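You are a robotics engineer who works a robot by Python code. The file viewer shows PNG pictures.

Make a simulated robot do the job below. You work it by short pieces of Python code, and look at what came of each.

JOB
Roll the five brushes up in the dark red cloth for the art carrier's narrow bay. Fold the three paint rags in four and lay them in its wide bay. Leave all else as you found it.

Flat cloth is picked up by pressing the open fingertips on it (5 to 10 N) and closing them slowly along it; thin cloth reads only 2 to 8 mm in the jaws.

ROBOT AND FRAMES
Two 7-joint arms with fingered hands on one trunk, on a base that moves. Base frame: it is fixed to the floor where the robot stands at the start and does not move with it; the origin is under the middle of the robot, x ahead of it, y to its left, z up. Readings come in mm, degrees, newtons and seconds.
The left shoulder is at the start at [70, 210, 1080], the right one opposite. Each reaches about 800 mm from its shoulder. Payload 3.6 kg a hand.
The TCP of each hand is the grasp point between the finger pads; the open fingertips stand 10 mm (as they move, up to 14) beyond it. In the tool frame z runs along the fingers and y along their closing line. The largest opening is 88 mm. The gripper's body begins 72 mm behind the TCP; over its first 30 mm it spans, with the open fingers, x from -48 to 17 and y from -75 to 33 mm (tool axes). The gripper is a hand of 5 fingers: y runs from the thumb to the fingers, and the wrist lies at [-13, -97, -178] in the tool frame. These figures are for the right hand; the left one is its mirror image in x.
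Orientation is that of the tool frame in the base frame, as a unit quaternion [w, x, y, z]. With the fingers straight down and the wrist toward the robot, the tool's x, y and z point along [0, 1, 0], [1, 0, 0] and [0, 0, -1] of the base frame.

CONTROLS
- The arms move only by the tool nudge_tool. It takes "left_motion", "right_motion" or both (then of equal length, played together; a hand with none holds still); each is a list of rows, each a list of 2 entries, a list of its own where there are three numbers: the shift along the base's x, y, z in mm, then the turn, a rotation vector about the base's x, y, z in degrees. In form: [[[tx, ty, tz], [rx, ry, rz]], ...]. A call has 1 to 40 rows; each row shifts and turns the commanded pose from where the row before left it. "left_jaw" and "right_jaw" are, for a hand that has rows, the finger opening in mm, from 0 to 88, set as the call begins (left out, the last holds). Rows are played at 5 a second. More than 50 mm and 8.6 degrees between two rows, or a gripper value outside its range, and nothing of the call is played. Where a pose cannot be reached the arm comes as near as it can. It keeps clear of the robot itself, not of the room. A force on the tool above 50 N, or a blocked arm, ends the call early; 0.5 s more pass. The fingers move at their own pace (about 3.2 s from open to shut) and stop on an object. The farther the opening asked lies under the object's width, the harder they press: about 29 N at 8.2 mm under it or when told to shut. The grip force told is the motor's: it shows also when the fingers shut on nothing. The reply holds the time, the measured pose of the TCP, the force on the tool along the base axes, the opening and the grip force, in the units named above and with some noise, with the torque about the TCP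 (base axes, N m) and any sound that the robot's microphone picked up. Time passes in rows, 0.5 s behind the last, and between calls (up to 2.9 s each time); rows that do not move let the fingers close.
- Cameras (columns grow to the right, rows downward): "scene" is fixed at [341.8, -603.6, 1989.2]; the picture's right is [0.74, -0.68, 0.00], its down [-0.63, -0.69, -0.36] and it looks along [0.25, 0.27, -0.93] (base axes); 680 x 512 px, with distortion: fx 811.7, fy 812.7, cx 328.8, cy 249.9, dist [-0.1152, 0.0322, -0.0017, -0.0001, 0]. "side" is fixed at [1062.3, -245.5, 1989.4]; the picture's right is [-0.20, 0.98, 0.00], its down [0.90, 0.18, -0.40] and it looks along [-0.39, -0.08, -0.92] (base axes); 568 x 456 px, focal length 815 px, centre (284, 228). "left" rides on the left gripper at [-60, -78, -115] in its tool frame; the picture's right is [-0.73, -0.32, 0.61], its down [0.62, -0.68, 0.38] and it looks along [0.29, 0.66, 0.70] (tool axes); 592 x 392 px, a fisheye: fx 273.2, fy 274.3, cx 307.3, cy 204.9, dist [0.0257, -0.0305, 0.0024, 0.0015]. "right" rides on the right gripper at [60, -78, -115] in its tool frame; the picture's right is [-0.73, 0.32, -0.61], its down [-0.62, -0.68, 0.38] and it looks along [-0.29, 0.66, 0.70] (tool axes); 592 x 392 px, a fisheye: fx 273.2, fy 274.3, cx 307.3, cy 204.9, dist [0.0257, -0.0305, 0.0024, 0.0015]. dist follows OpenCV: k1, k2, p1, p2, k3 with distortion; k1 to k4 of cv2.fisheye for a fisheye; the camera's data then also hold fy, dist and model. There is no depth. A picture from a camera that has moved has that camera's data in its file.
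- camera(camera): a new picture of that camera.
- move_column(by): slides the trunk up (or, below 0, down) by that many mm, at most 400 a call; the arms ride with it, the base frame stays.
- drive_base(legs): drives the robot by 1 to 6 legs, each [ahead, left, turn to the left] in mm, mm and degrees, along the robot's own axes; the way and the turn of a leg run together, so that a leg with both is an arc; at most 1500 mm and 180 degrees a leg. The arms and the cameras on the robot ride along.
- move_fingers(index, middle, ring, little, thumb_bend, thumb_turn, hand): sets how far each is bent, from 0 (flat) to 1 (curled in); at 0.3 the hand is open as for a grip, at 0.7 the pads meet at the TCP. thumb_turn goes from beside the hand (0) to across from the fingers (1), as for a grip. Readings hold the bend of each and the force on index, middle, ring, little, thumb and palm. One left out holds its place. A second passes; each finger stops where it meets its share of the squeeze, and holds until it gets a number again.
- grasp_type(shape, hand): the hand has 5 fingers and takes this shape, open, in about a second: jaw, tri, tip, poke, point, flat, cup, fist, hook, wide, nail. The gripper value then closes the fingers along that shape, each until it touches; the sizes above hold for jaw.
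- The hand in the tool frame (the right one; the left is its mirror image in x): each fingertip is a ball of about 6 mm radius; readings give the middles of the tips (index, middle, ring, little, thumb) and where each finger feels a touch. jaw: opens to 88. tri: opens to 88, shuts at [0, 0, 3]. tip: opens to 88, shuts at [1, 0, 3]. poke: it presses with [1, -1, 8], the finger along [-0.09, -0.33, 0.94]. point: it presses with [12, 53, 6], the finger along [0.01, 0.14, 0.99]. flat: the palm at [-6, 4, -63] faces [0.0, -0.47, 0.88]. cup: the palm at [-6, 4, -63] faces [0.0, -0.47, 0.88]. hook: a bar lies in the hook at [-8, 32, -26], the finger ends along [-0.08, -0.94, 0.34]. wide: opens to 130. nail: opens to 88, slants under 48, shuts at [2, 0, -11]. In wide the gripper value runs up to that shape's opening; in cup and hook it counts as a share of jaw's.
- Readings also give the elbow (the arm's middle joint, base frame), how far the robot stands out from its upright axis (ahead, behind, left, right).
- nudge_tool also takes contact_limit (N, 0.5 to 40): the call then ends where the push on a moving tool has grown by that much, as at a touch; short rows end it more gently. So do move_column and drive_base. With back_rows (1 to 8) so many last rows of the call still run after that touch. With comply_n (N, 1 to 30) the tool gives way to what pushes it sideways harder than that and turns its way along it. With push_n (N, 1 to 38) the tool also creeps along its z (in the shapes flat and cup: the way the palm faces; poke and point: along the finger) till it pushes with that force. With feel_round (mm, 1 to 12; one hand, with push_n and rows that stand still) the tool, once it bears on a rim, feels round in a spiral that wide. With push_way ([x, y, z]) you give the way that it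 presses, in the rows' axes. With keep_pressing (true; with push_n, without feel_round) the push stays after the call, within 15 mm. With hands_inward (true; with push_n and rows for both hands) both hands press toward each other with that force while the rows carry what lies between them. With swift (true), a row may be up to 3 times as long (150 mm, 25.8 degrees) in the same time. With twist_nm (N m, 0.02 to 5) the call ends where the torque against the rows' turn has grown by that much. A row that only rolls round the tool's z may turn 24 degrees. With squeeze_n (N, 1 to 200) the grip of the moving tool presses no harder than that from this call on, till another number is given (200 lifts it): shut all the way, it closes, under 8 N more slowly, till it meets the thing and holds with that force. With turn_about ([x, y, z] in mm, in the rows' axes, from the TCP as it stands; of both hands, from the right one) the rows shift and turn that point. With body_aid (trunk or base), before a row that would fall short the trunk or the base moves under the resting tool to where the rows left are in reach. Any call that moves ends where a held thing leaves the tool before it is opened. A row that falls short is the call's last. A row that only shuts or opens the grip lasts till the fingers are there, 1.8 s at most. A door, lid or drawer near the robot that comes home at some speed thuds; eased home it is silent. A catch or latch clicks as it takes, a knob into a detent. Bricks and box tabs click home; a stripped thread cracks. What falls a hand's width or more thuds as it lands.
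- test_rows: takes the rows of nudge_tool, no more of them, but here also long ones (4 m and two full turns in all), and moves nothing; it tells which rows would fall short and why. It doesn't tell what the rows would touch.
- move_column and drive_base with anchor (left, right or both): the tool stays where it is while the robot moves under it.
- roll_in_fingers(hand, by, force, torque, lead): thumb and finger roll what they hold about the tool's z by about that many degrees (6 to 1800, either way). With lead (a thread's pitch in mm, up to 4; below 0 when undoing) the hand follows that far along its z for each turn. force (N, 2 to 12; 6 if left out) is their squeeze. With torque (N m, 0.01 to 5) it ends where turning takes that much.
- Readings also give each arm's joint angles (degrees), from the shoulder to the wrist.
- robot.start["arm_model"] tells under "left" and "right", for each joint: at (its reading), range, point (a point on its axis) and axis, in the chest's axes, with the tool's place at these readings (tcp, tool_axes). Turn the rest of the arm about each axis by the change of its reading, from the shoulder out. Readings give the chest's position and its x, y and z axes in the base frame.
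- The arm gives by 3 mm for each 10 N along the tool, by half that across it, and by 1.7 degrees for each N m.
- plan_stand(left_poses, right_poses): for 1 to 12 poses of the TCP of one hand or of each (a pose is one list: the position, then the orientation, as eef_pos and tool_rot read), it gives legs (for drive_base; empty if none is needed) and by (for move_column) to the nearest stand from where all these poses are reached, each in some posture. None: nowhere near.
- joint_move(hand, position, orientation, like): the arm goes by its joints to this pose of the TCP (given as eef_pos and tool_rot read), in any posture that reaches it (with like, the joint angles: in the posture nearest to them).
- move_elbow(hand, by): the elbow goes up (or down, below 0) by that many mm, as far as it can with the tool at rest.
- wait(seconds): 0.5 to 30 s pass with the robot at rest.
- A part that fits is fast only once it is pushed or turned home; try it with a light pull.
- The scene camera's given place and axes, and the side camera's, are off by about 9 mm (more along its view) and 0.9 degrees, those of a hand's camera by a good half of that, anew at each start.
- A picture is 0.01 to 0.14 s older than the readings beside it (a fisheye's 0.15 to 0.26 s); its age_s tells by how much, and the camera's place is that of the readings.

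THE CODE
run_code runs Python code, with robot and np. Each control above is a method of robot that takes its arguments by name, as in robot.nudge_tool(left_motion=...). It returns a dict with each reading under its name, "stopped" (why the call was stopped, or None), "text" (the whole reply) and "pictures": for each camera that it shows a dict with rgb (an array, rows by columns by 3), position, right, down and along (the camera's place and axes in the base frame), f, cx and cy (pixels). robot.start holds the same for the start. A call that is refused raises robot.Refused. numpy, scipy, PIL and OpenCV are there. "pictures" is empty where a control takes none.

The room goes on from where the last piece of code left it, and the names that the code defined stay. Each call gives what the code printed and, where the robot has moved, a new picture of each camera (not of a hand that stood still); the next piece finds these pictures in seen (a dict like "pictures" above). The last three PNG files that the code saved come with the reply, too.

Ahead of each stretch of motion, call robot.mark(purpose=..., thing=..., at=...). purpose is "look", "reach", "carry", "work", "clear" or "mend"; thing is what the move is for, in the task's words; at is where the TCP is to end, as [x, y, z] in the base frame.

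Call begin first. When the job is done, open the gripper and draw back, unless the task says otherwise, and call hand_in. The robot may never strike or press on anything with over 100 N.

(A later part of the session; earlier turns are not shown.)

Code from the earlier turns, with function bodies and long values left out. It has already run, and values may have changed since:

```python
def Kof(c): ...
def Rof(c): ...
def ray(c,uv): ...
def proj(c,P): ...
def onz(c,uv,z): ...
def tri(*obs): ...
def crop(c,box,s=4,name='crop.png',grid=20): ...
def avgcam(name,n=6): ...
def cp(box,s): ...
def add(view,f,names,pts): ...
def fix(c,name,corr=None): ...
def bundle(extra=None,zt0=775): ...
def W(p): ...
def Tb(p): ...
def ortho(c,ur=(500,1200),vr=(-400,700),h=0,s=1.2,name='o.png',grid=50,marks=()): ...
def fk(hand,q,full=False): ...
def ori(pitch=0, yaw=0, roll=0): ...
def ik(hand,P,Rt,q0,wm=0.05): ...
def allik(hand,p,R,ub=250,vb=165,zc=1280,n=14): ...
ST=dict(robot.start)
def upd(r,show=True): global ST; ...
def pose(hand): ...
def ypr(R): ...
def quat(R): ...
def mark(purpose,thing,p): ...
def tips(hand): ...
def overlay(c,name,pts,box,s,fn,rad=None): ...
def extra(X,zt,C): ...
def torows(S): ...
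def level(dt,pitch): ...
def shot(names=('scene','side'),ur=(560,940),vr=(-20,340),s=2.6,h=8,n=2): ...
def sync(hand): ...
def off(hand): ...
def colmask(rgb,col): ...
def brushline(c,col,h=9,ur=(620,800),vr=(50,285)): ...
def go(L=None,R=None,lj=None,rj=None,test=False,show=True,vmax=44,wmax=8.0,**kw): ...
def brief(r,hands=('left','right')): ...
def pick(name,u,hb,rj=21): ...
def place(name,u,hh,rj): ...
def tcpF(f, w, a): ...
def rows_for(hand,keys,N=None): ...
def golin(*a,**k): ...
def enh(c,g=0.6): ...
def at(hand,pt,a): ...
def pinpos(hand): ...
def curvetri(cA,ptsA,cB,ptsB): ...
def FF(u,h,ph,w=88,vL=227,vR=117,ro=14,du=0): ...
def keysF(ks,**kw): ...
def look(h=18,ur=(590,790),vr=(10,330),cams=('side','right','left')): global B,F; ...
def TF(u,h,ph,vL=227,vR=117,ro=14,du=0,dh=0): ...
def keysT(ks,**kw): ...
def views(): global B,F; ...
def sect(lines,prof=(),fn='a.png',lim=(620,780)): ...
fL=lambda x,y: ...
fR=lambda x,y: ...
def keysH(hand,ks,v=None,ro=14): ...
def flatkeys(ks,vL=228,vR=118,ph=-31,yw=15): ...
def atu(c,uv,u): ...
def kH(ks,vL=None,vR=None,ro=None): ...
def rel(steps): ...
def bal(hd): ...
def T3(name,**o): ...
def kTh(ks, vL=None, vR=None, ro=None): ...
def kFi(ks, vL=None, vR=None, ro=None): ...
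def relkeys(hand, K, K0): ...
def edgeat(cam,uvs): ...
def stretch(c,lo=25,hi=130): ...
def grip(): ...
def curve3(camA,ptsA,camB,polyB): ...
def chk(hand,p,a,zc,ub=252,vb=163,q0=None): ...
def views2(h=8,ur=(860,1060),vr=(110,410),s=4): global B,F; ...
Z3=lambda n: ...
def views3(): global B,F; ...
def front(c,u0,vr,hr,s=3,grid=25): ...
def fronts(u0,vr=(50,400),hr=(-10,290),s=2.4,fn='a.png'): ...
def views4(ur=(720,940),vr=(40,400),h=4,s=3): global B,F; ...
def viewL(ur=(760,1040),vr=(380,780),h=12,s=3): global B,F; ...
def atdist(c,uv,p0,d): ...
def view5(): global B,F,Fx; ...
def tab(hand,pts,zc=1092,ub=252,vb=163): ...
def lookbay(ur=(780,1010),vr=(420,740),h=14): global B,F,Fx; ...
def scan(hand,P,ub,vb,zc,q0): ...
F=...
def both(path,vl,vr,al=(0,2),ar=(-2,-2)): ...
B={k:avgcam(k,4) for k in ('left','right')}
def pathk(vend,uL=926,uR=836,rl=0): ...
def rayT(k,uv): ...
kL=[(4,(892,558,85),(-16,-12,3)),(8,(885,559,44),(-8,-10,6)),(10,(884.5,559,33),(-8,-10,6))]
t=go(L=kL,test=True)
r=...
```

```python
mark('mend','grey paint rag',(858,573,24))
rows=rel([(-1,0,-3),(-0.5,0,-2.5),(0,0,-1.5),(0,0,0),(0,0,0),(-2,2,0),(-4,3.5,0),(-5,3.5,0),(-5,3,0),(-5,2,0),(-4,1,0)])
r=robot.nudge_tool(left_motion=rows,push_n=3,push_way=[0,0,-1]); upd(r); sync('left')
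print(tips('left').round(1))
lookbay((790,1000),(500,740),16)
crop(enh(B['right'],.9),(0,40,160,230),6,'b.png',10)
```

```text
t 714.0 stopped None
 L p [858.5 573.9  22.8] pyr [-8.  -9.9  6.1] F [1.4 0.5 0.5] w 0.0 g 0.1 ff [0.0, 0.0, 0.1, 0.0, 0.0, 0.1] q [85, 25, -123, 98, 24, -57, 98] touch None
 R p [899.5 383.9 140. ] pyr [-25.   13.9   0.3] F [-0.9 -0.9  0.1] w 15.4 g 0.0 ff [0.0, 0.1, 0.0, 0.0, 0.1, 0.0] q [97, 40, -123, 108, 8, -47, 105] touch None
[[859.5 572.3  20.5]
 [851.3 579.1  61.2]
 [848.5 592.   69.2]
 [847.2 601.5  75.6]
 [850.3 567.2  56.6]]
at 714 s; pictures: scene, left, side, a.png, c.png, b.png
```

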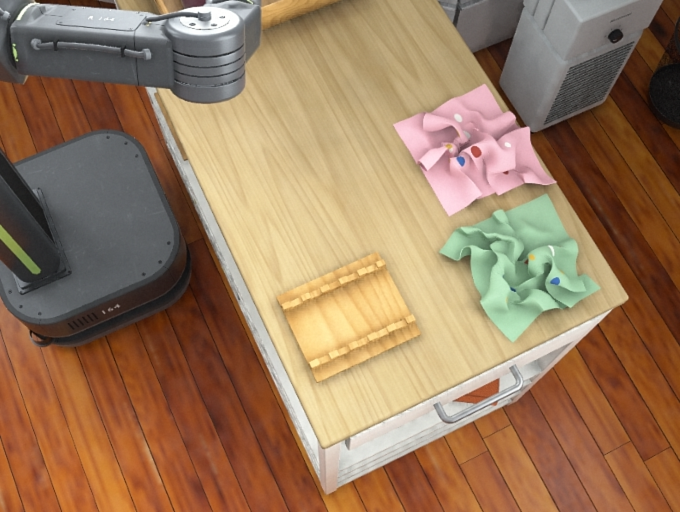

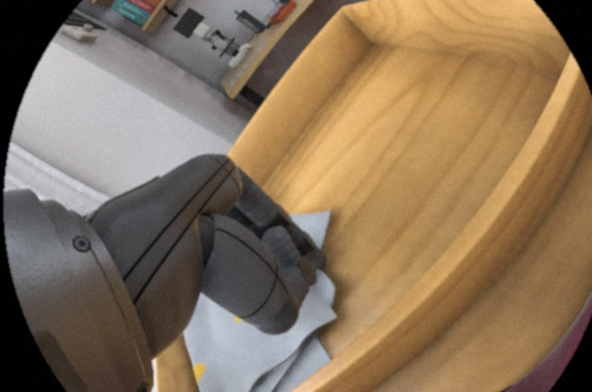

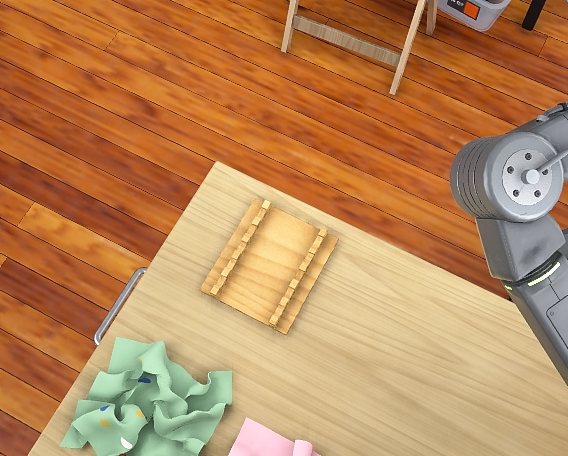

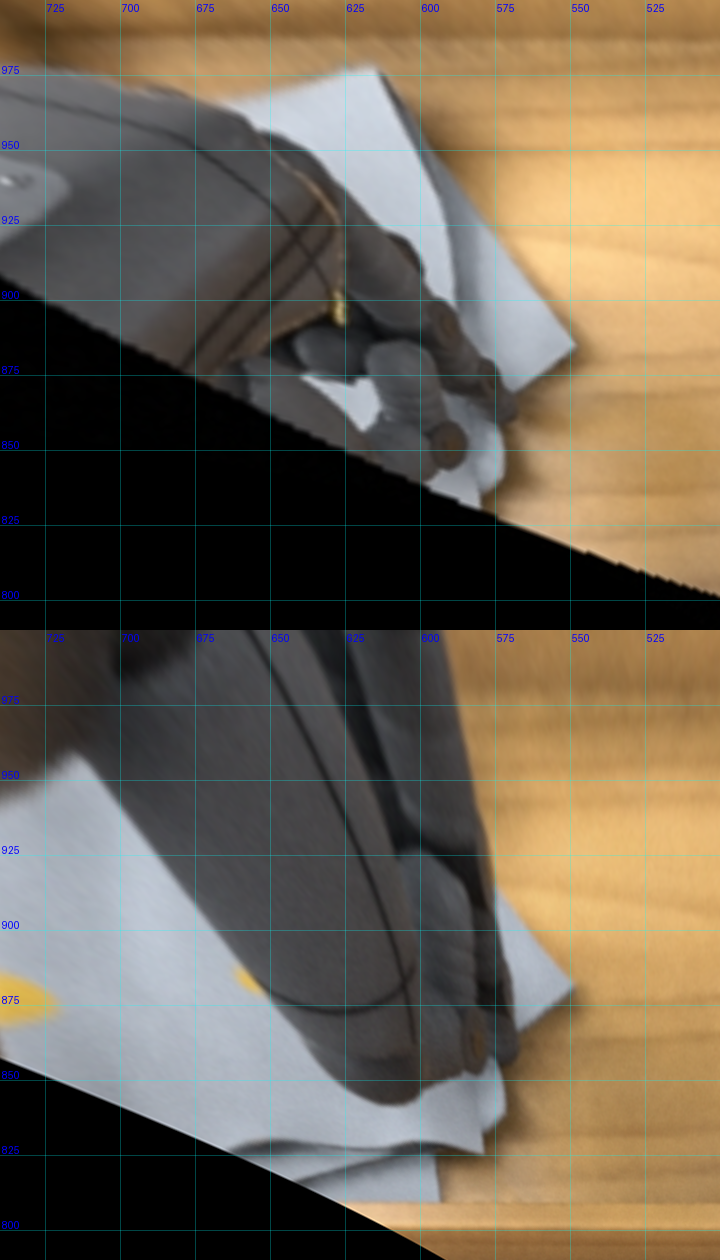

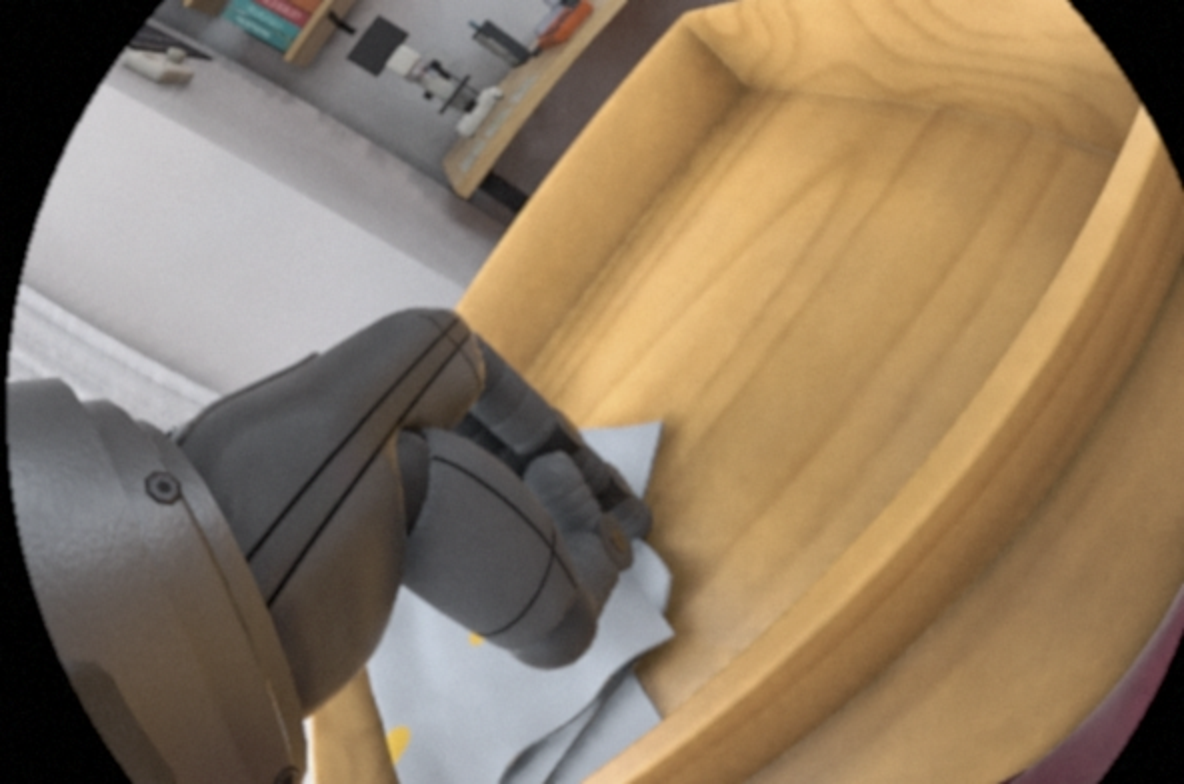

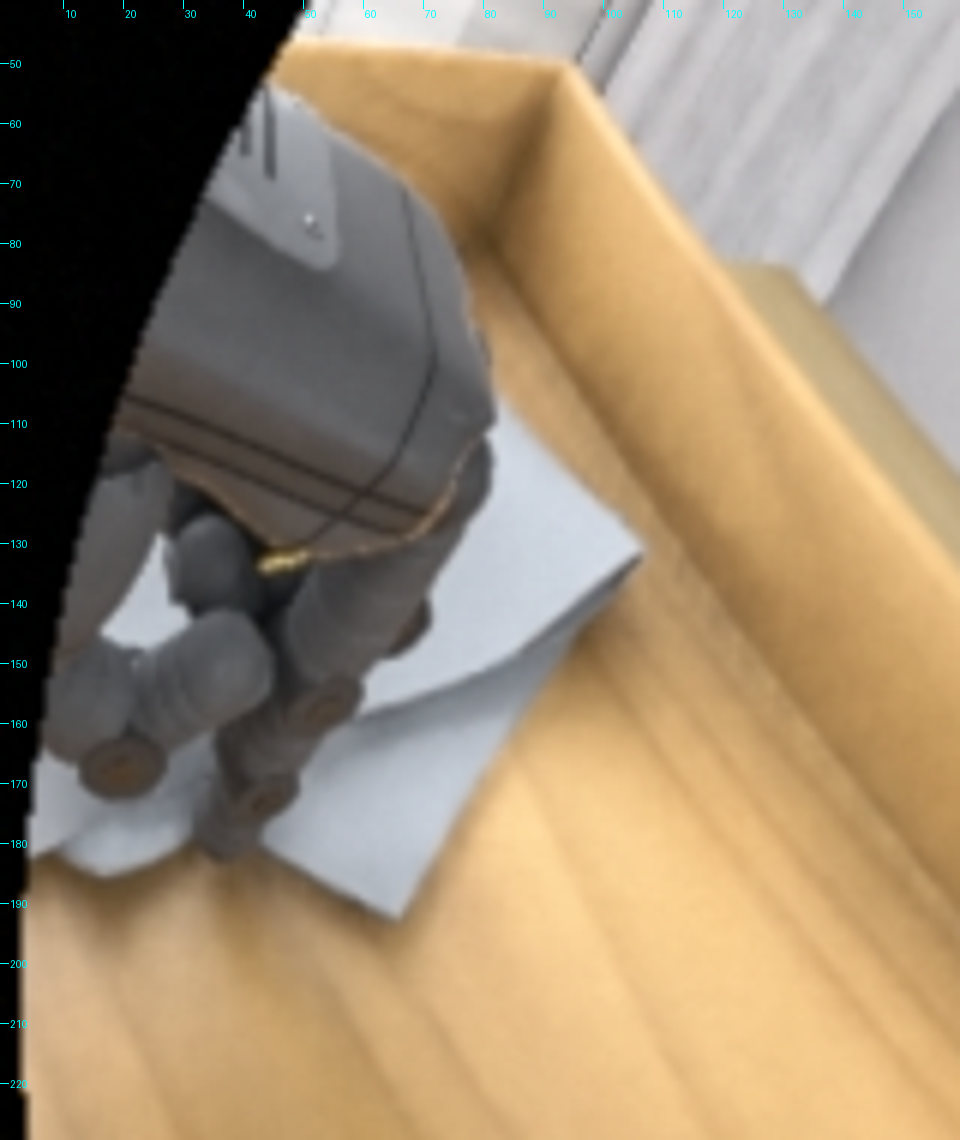

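```python
mark('mend','grey paint rag',(883,560,20))
r=go(L=[(2,(868,568,28),(-8,-10,6)),(4,(881,561,28),(-8,-10,6)),(6,(882,560,22.5),(-8,-10,6))],show=False)
r=robot.nudge_tool(left_motion=rel([(0,0,-1.2),(0,0,-1.0)])+Z3(4),push_n=5,push_way=[0,0,-1]); upd(r); sync('left')
print(tips('left').round(1),r.get('left_mean force'))
lookbay((790,1000),(500,740),16)
crop(enh(B['right'],.9),(0,40,160,230),6,'b.png',10)
```

```text
t 717.1 stopped None
 L p [881.9 559.5  21.5] pyr [-8.1 -9.9  6.1] F [0.6 1.1 3.7] w 0.0 g 0.0 ff [0.0, 0.0, 0.1, 0.0, 0.0, 0.0] q [84, 21, -121, 90, 27, -54, 95] touch None
 R p [899.3 383.7 140. ] pyr [-25.   13.9   0.3] F [-0.6 -0.7  0.1] w 15.4 g 0.1 ff [0.0, 0.0, 0.0, 0.0, 0.0, 0.0] q [97, 40, -123, 108, 8, -47, 105] touch None
[[882.4 557.4  19.6]
 [874.7 564.8  59.9]
 [871.9 577.7  67.9]
 [870.6 587.2  74.3]
 [873.7 552.9  55.3]] [0.72, 0.68, 5.07]
at 717 s; pictures: scene, left, side, a.png, c.png, b.png
```

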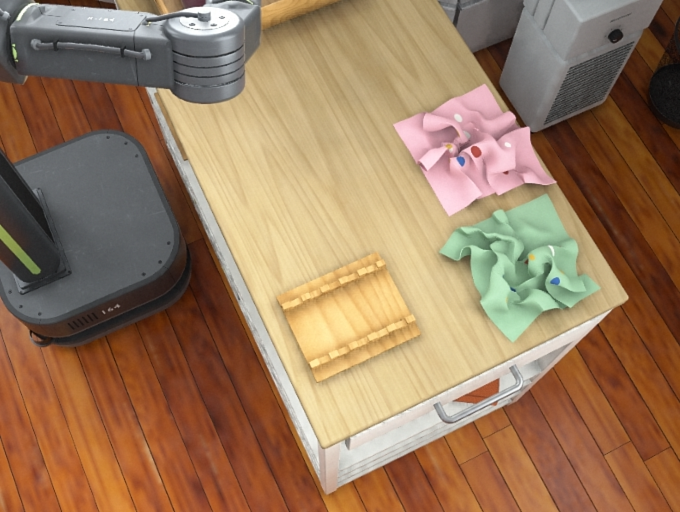

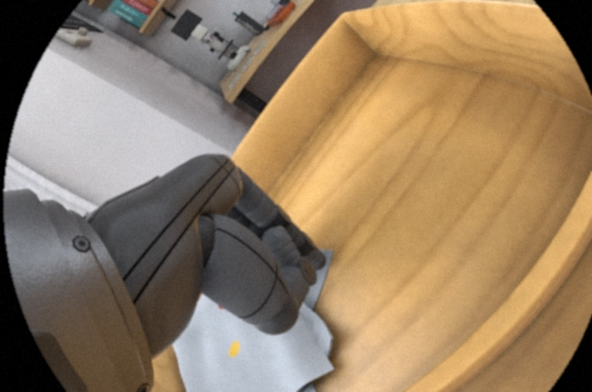

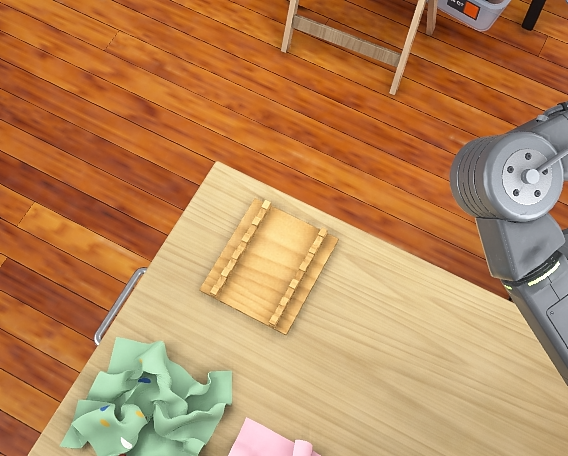

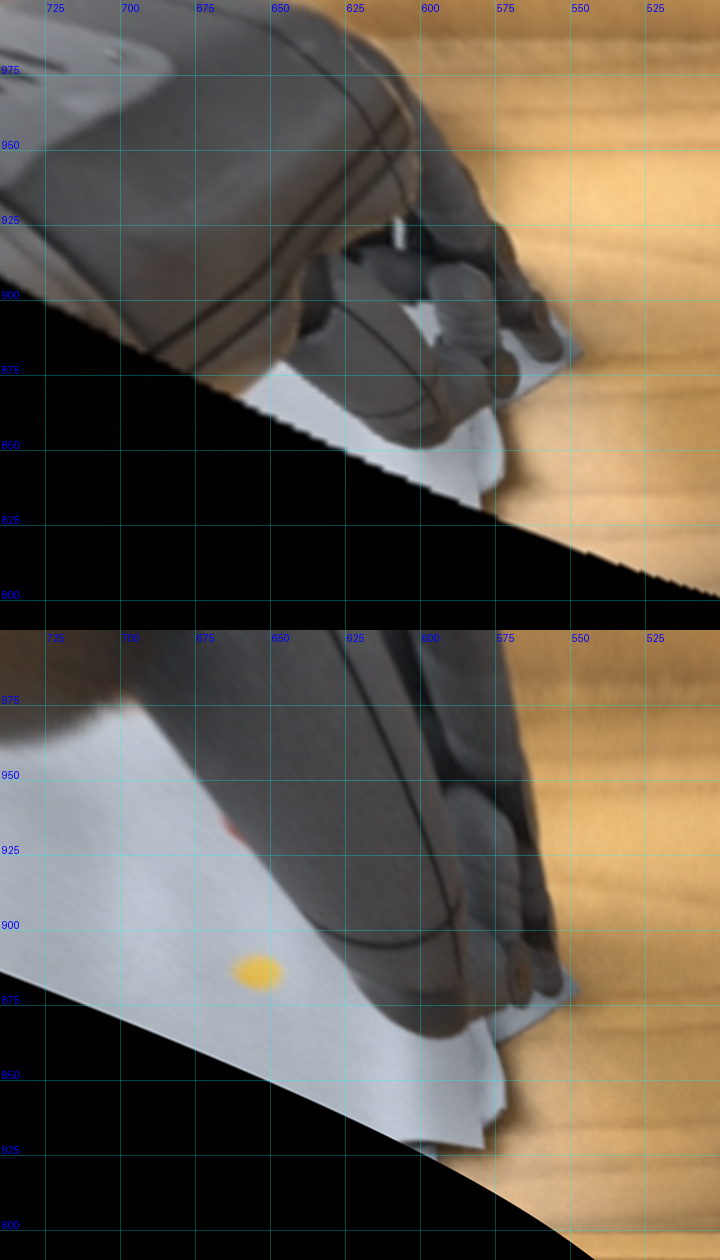

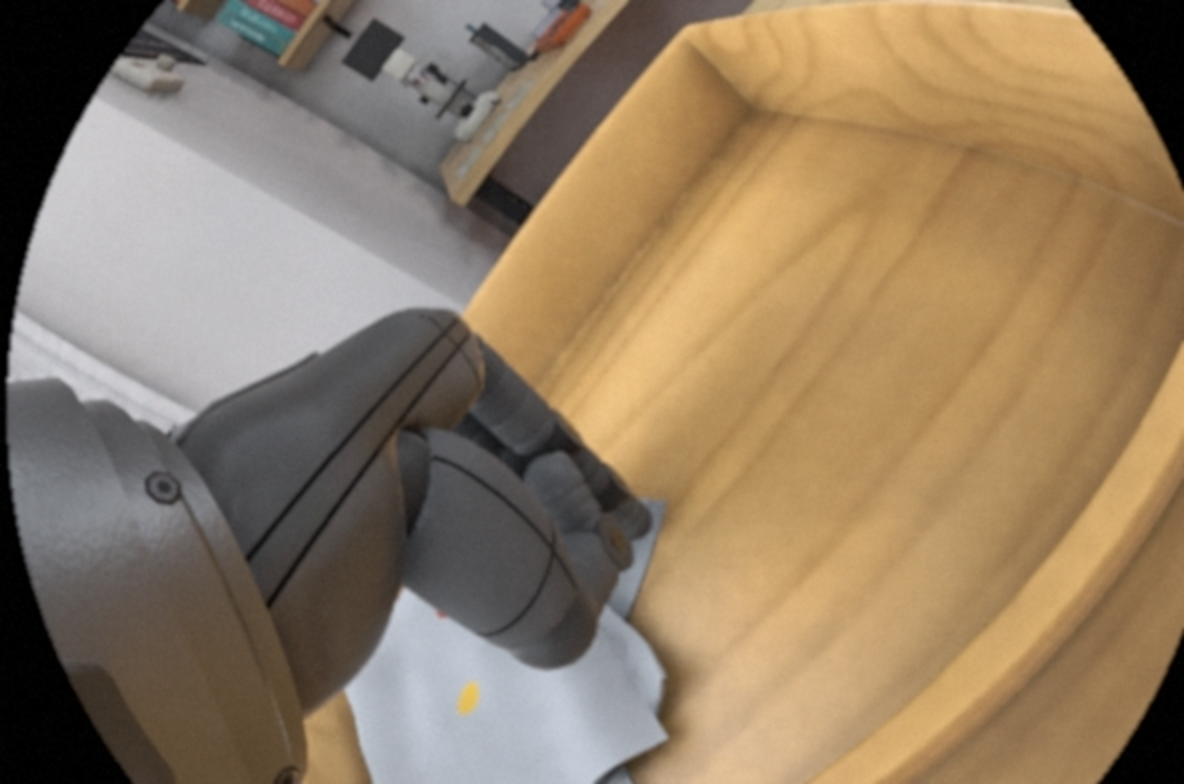

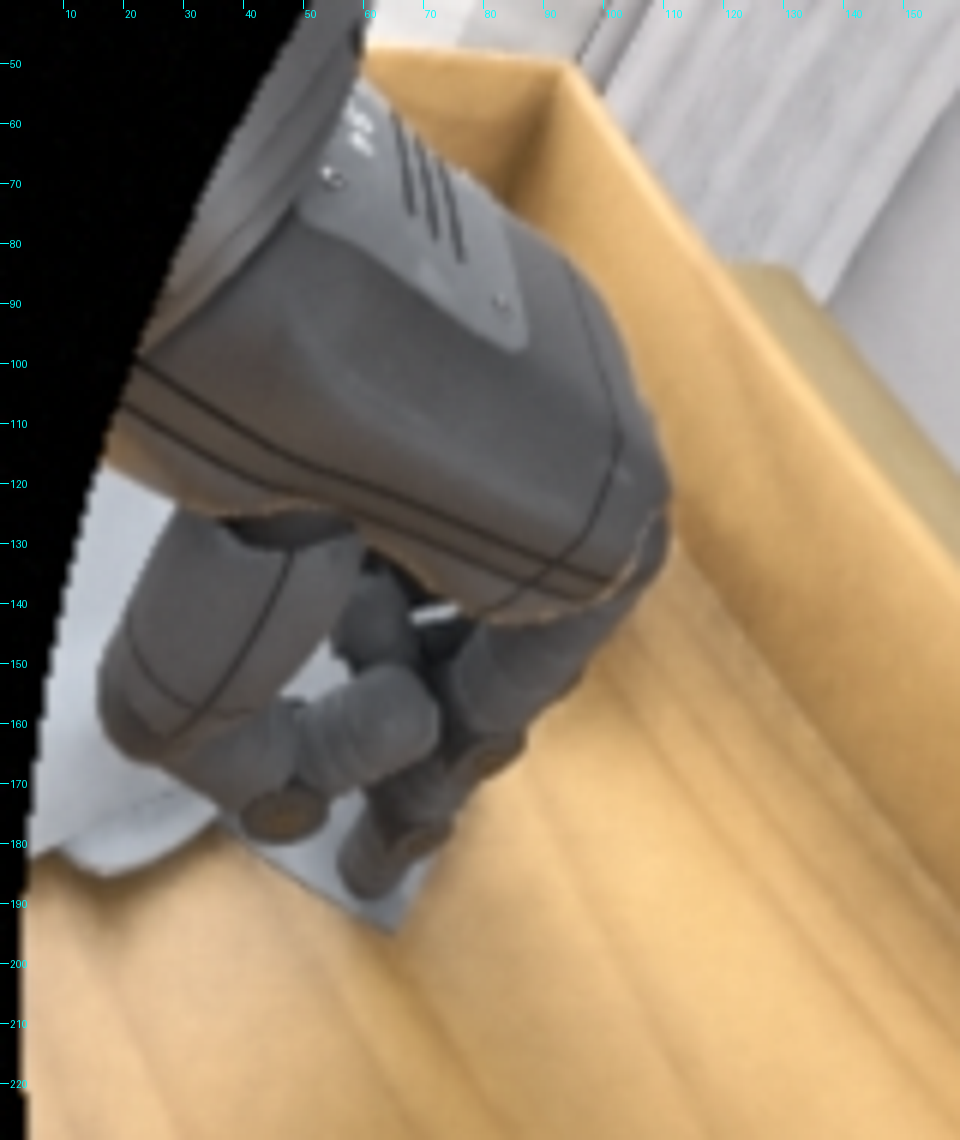

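```python
mark('mend','grey paint rag',(864,572,21))
r=robot.nudge_tool(left_motion=rel([(-1.5,1.5,0),(-3,2.5,0),(-4,3,0),(-4,2.5,0),(-3.5,2,0),(-2,1,0)]),push_n=5,push_way=[0,0,-1]); upd(r); sync('left')
print(tips('left').round(1))
lookbay((790,1000),(500,740),16)
crop(enh(B['right'],.9),(0,40,160,230),6,'b.png',10)
```

```text
t 718.8 stopped None
 L p [864.2 572.   21.3] pyr [-8.1 -9.9  6.1] F [ 2.  -0.5  5.4] w 0.0 g 0.2 ff [0.0, 0.1, 0.0, 0.0, 0.1, 0.0] q [84, 25, -121, 96, 24, -56, 96] touch None
 R p [899.4 383.7 140.1] pyr [-25.   13.9   0.3] F [-0.9 -0.8  0.1] w 15.4 g 0.1 ff [0.0, 0.1, 0.0, 0.0, 0.0, 0.0] q [97, 40, -123, 108, 8, -47, 105] touch None
[[865.  570.7  17.2]
 [857.  577.3  59.7]
 [854.2 590.2  67.7]
 [852.9 599.7  74.1]
 [855.6 564.6  53.9]]
at 719 s; pictures: scene, left, side, a.png, c.png, b.png
```

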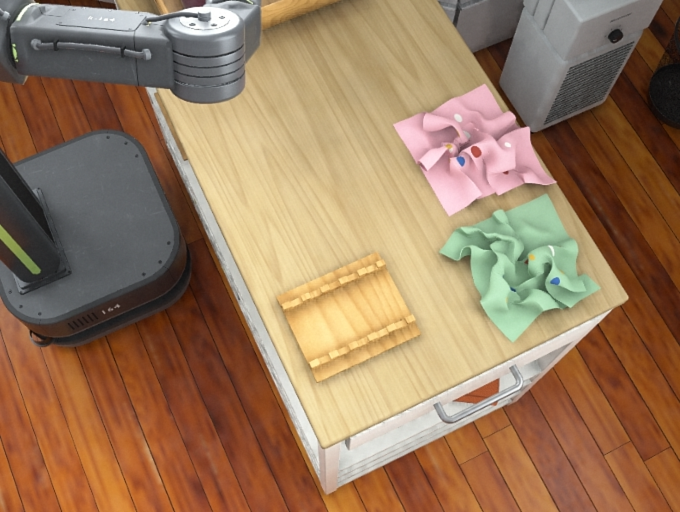

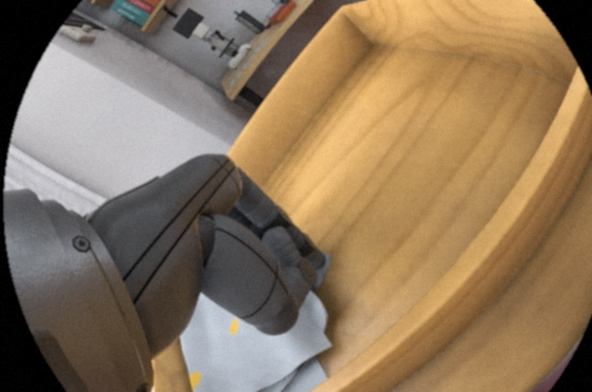

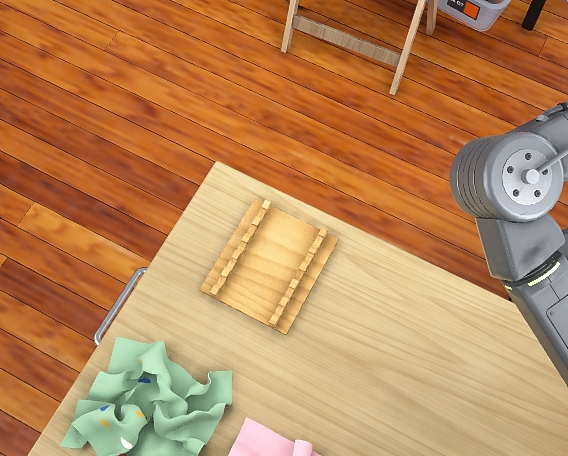

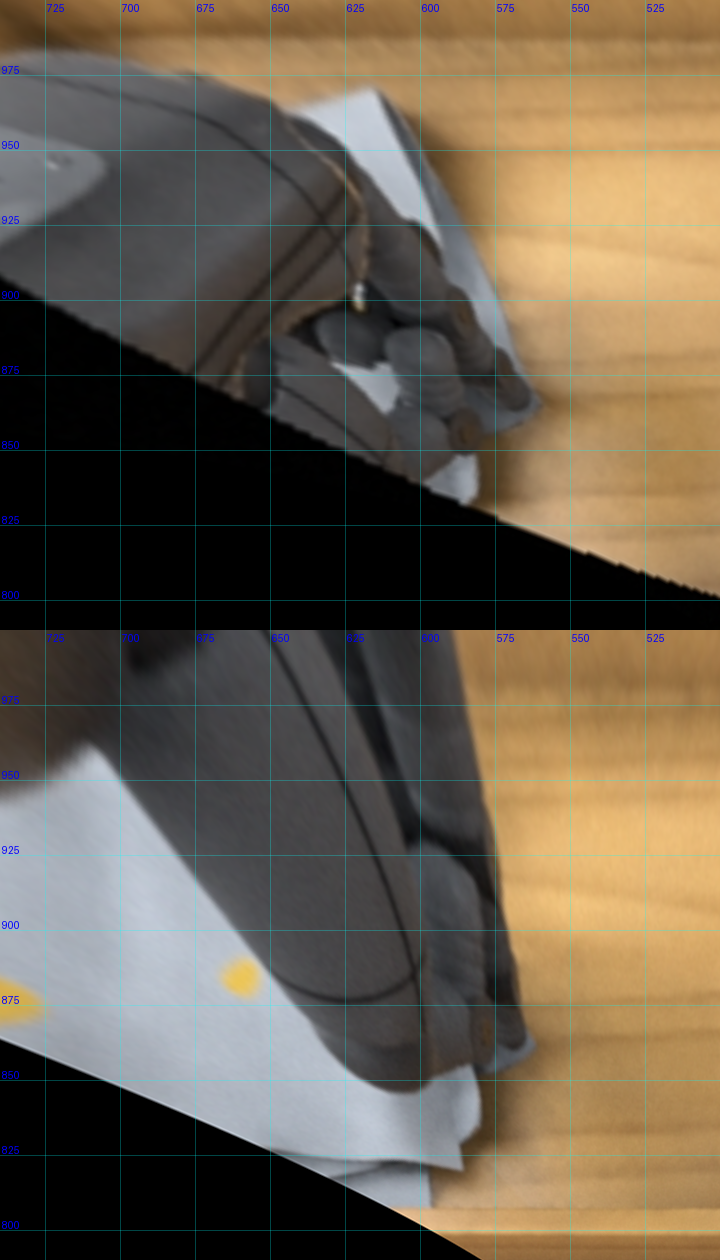

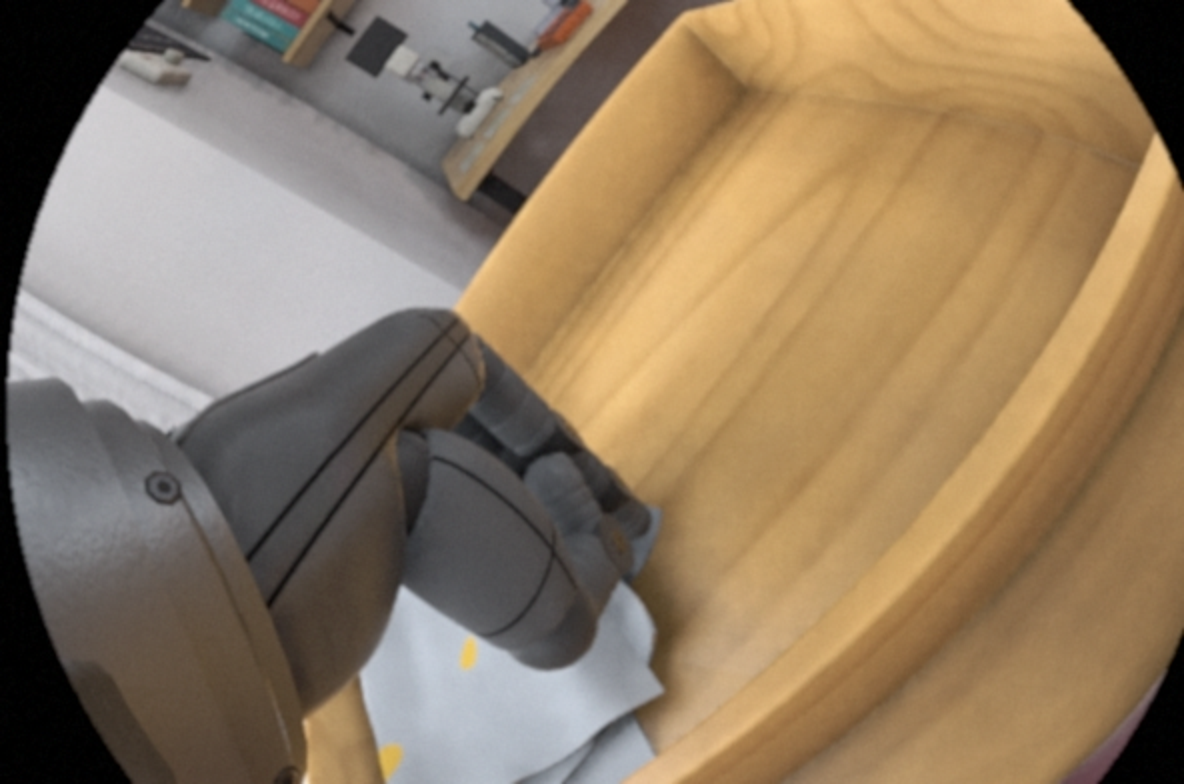

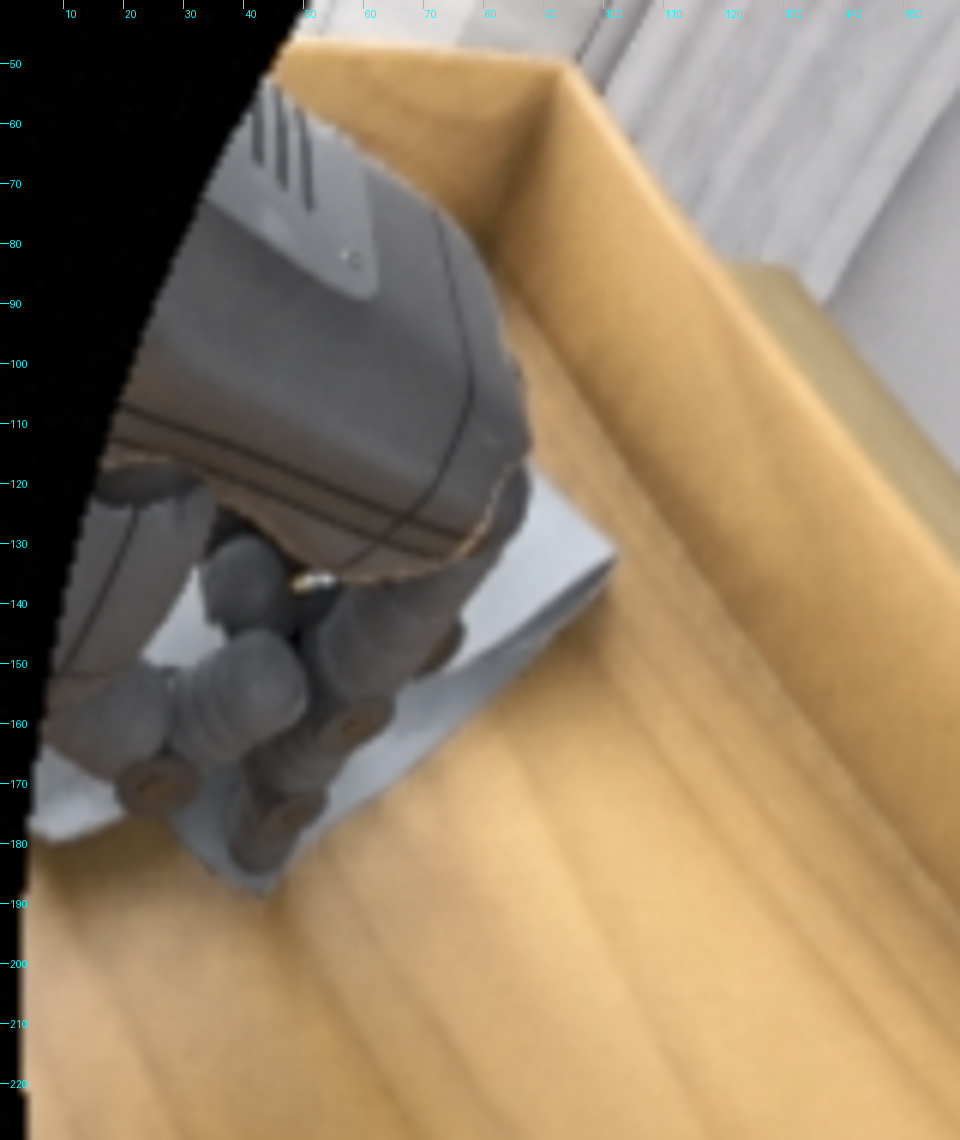

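```python
mark('mend','grey paint rag',(852,585,21))
r=robot.nudge_tool(left_motion=rel([(-2,2,0),(-3,3.5,0),(-3,3.5,0),(-2.5,2.5,0),(-1.5,1.5,0)]),push_n=5,push_way=[0,0,-1]); upd(r); sync('left')
print(tips('left').round(1))
lookbay((790,1000),(500,740),16)
crop(enh(B['right'],.9),(0,40,160,230),6,'b.png',10)
crop(enh(B['left'],.9),(150,200,400,392),5,'c.png',20)
```

```text
t 720.4 stopped None
 L p [851.9 585.4  21.7] pyr [ -8.1 -10.1   6.1] F [2.2 0.6 4.6] w 0.0 g 0.0 ff [0.1, 0.0, 0.1, 0.0, 0.0, 0.1] q [84, 28, -122, 100, 22, -57, 97] touch None
 R p [899.4 383.9 140. ] pyr [-25.   13.9   0.3] F [-0.6 -0.7  0.1] w 15.4 g 0.1 ff [0.0, 0.0, 0.0, 0.0, 0.0, 0.0] q [97, 40, -123, 108, 8, -47, 105] touch None
[[851.  583.   19.2]
 [844.7 590.7  60.1]
 [841.9 603.7  68.1]
 [840.6 613.2  74.5]
 [843.  578.   55.4]]
at 721 s; pictures: scene, left, side, a.png, b.png, c.png
```

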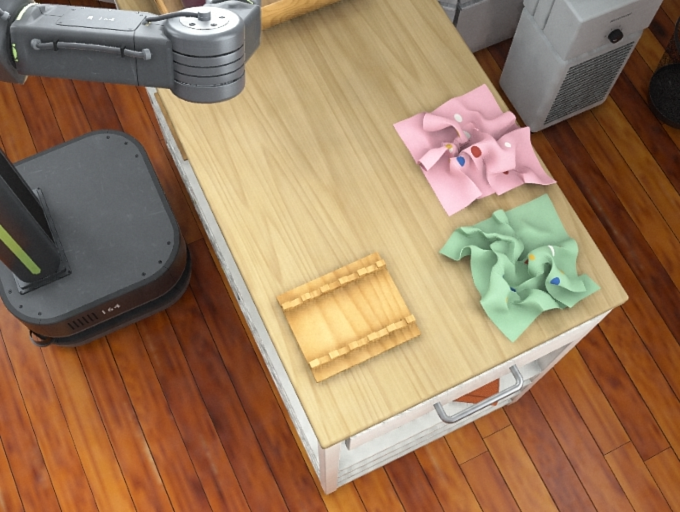

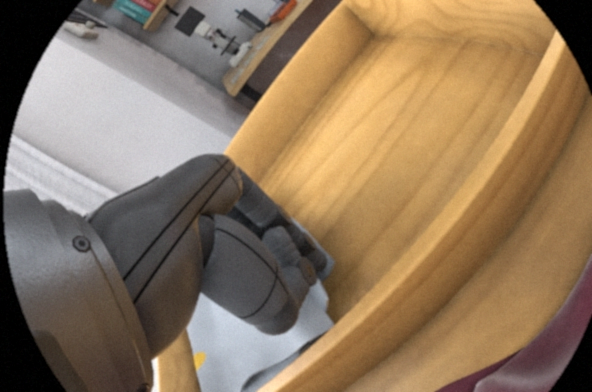

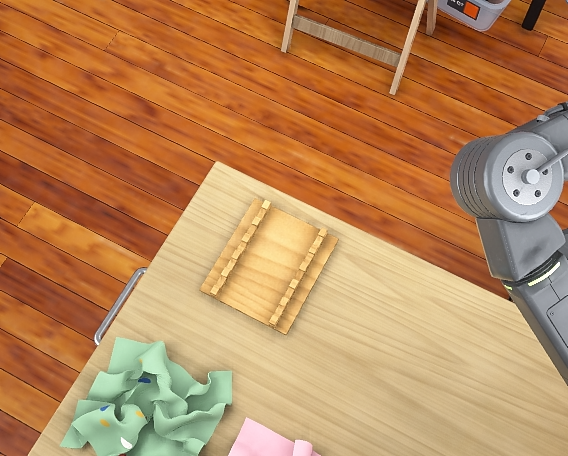

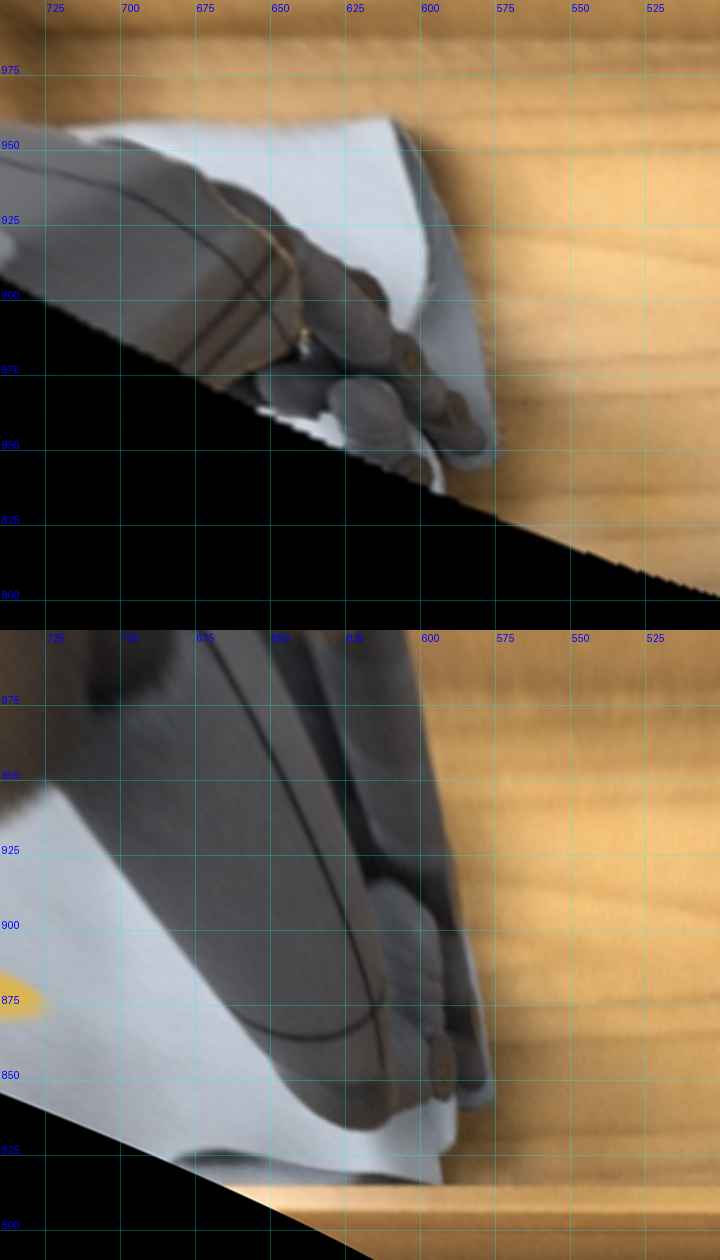

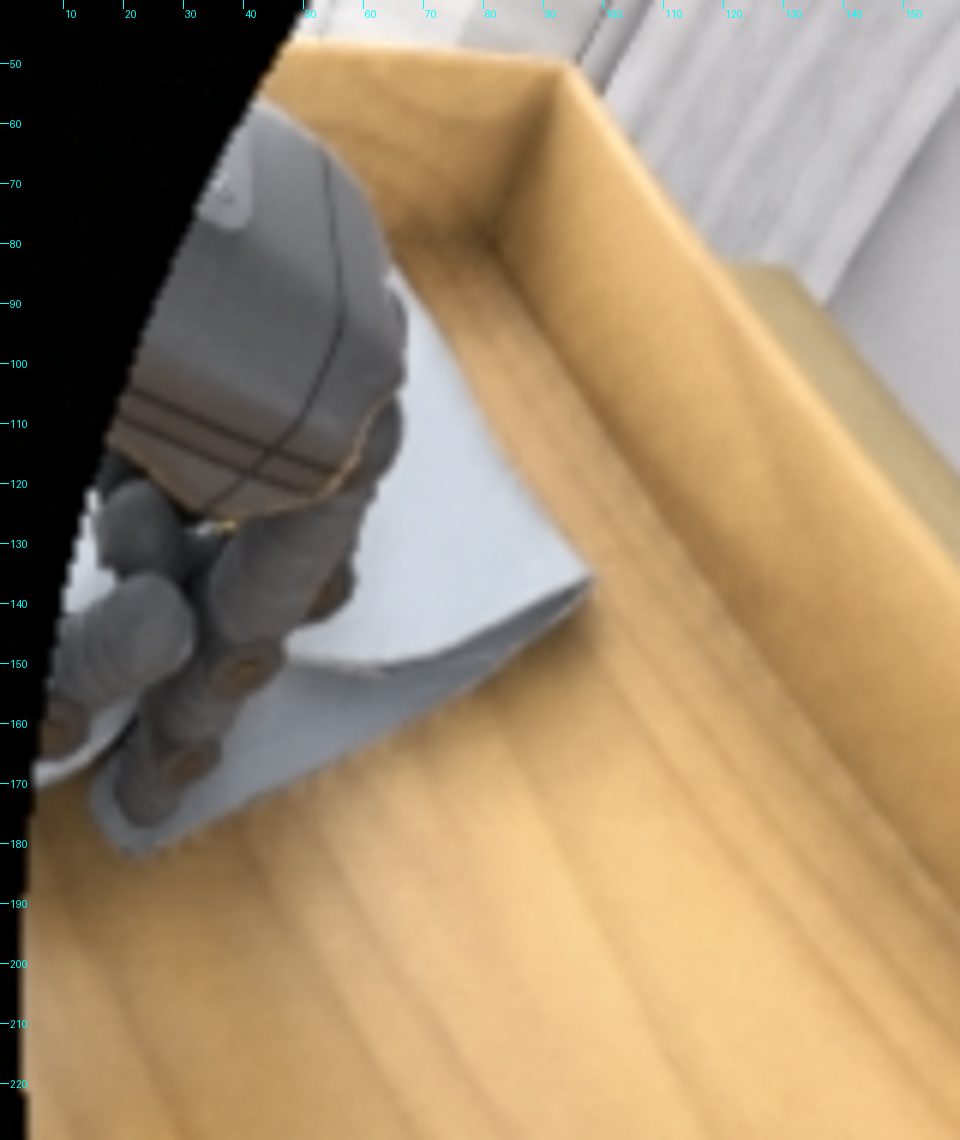

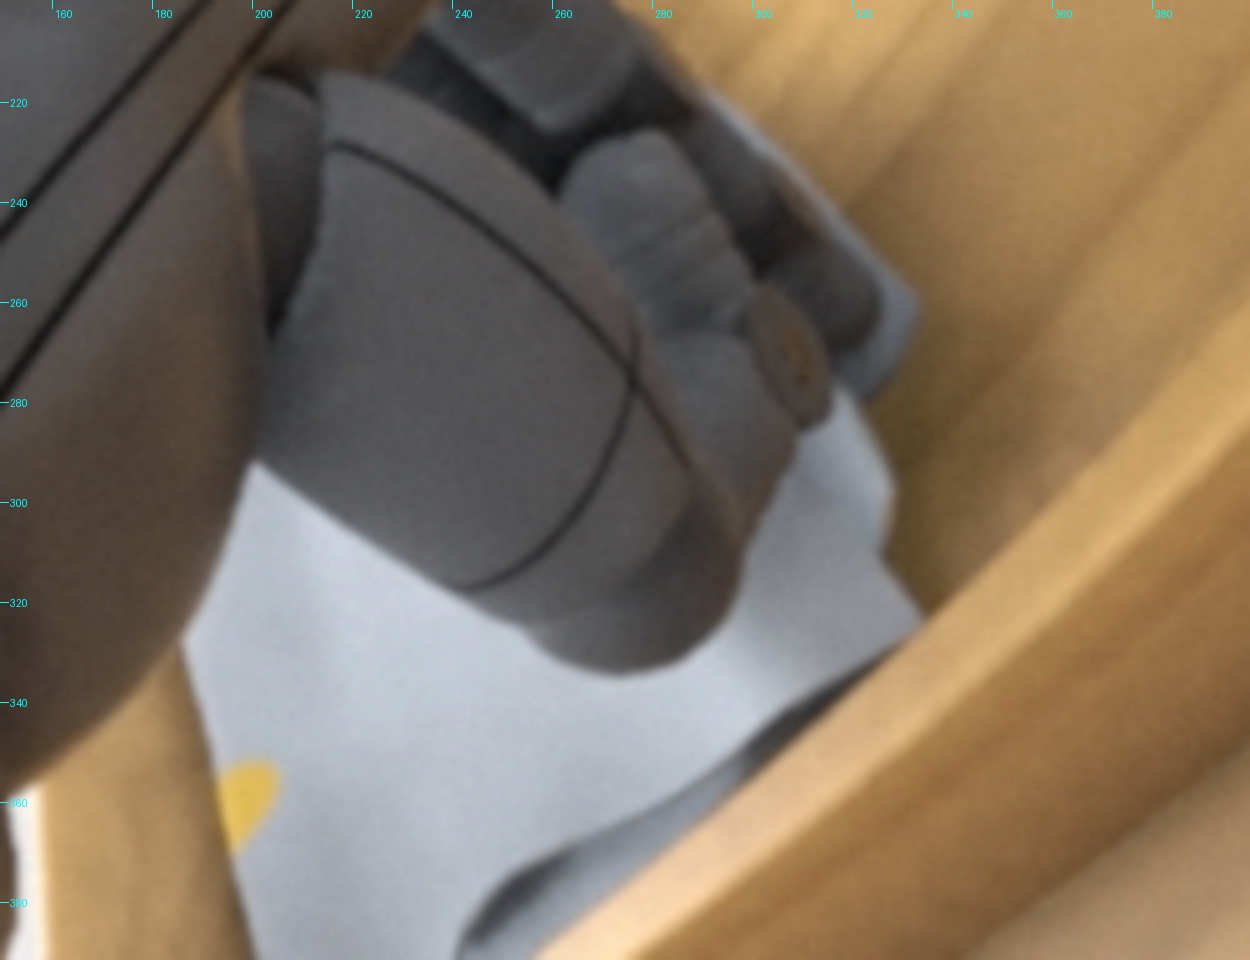

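```python
mark('clear','grey paint rag',(885,560,125))
kL=[(2,(853,582,34),(-8,-10,6)),(5,(866,572,75),(-8,-10,4)),(9,(880,575,125),(-6,-10,2))]
r=go(L=kL)
lookbay((790,1000),(500,740),16)
crop(enh(B['right'],.9),(0,40,160,230),6,'b.png',10)
```

```text
t 723.0 stopped None
 L p [879.9 574.5 125.5] pyr [-5.9 -9.9  1.9] F [ 0.6 -0.   0.8] w 0.0 g 0.0 ff [0.0, 0.0, 0.0, 0.0, 0.0, 0.0] q [97, 30, -118, 102, 43, -54, 85] touch None
at 723 s; pictures: scene, left, side, a.png, c.png, b.png
```

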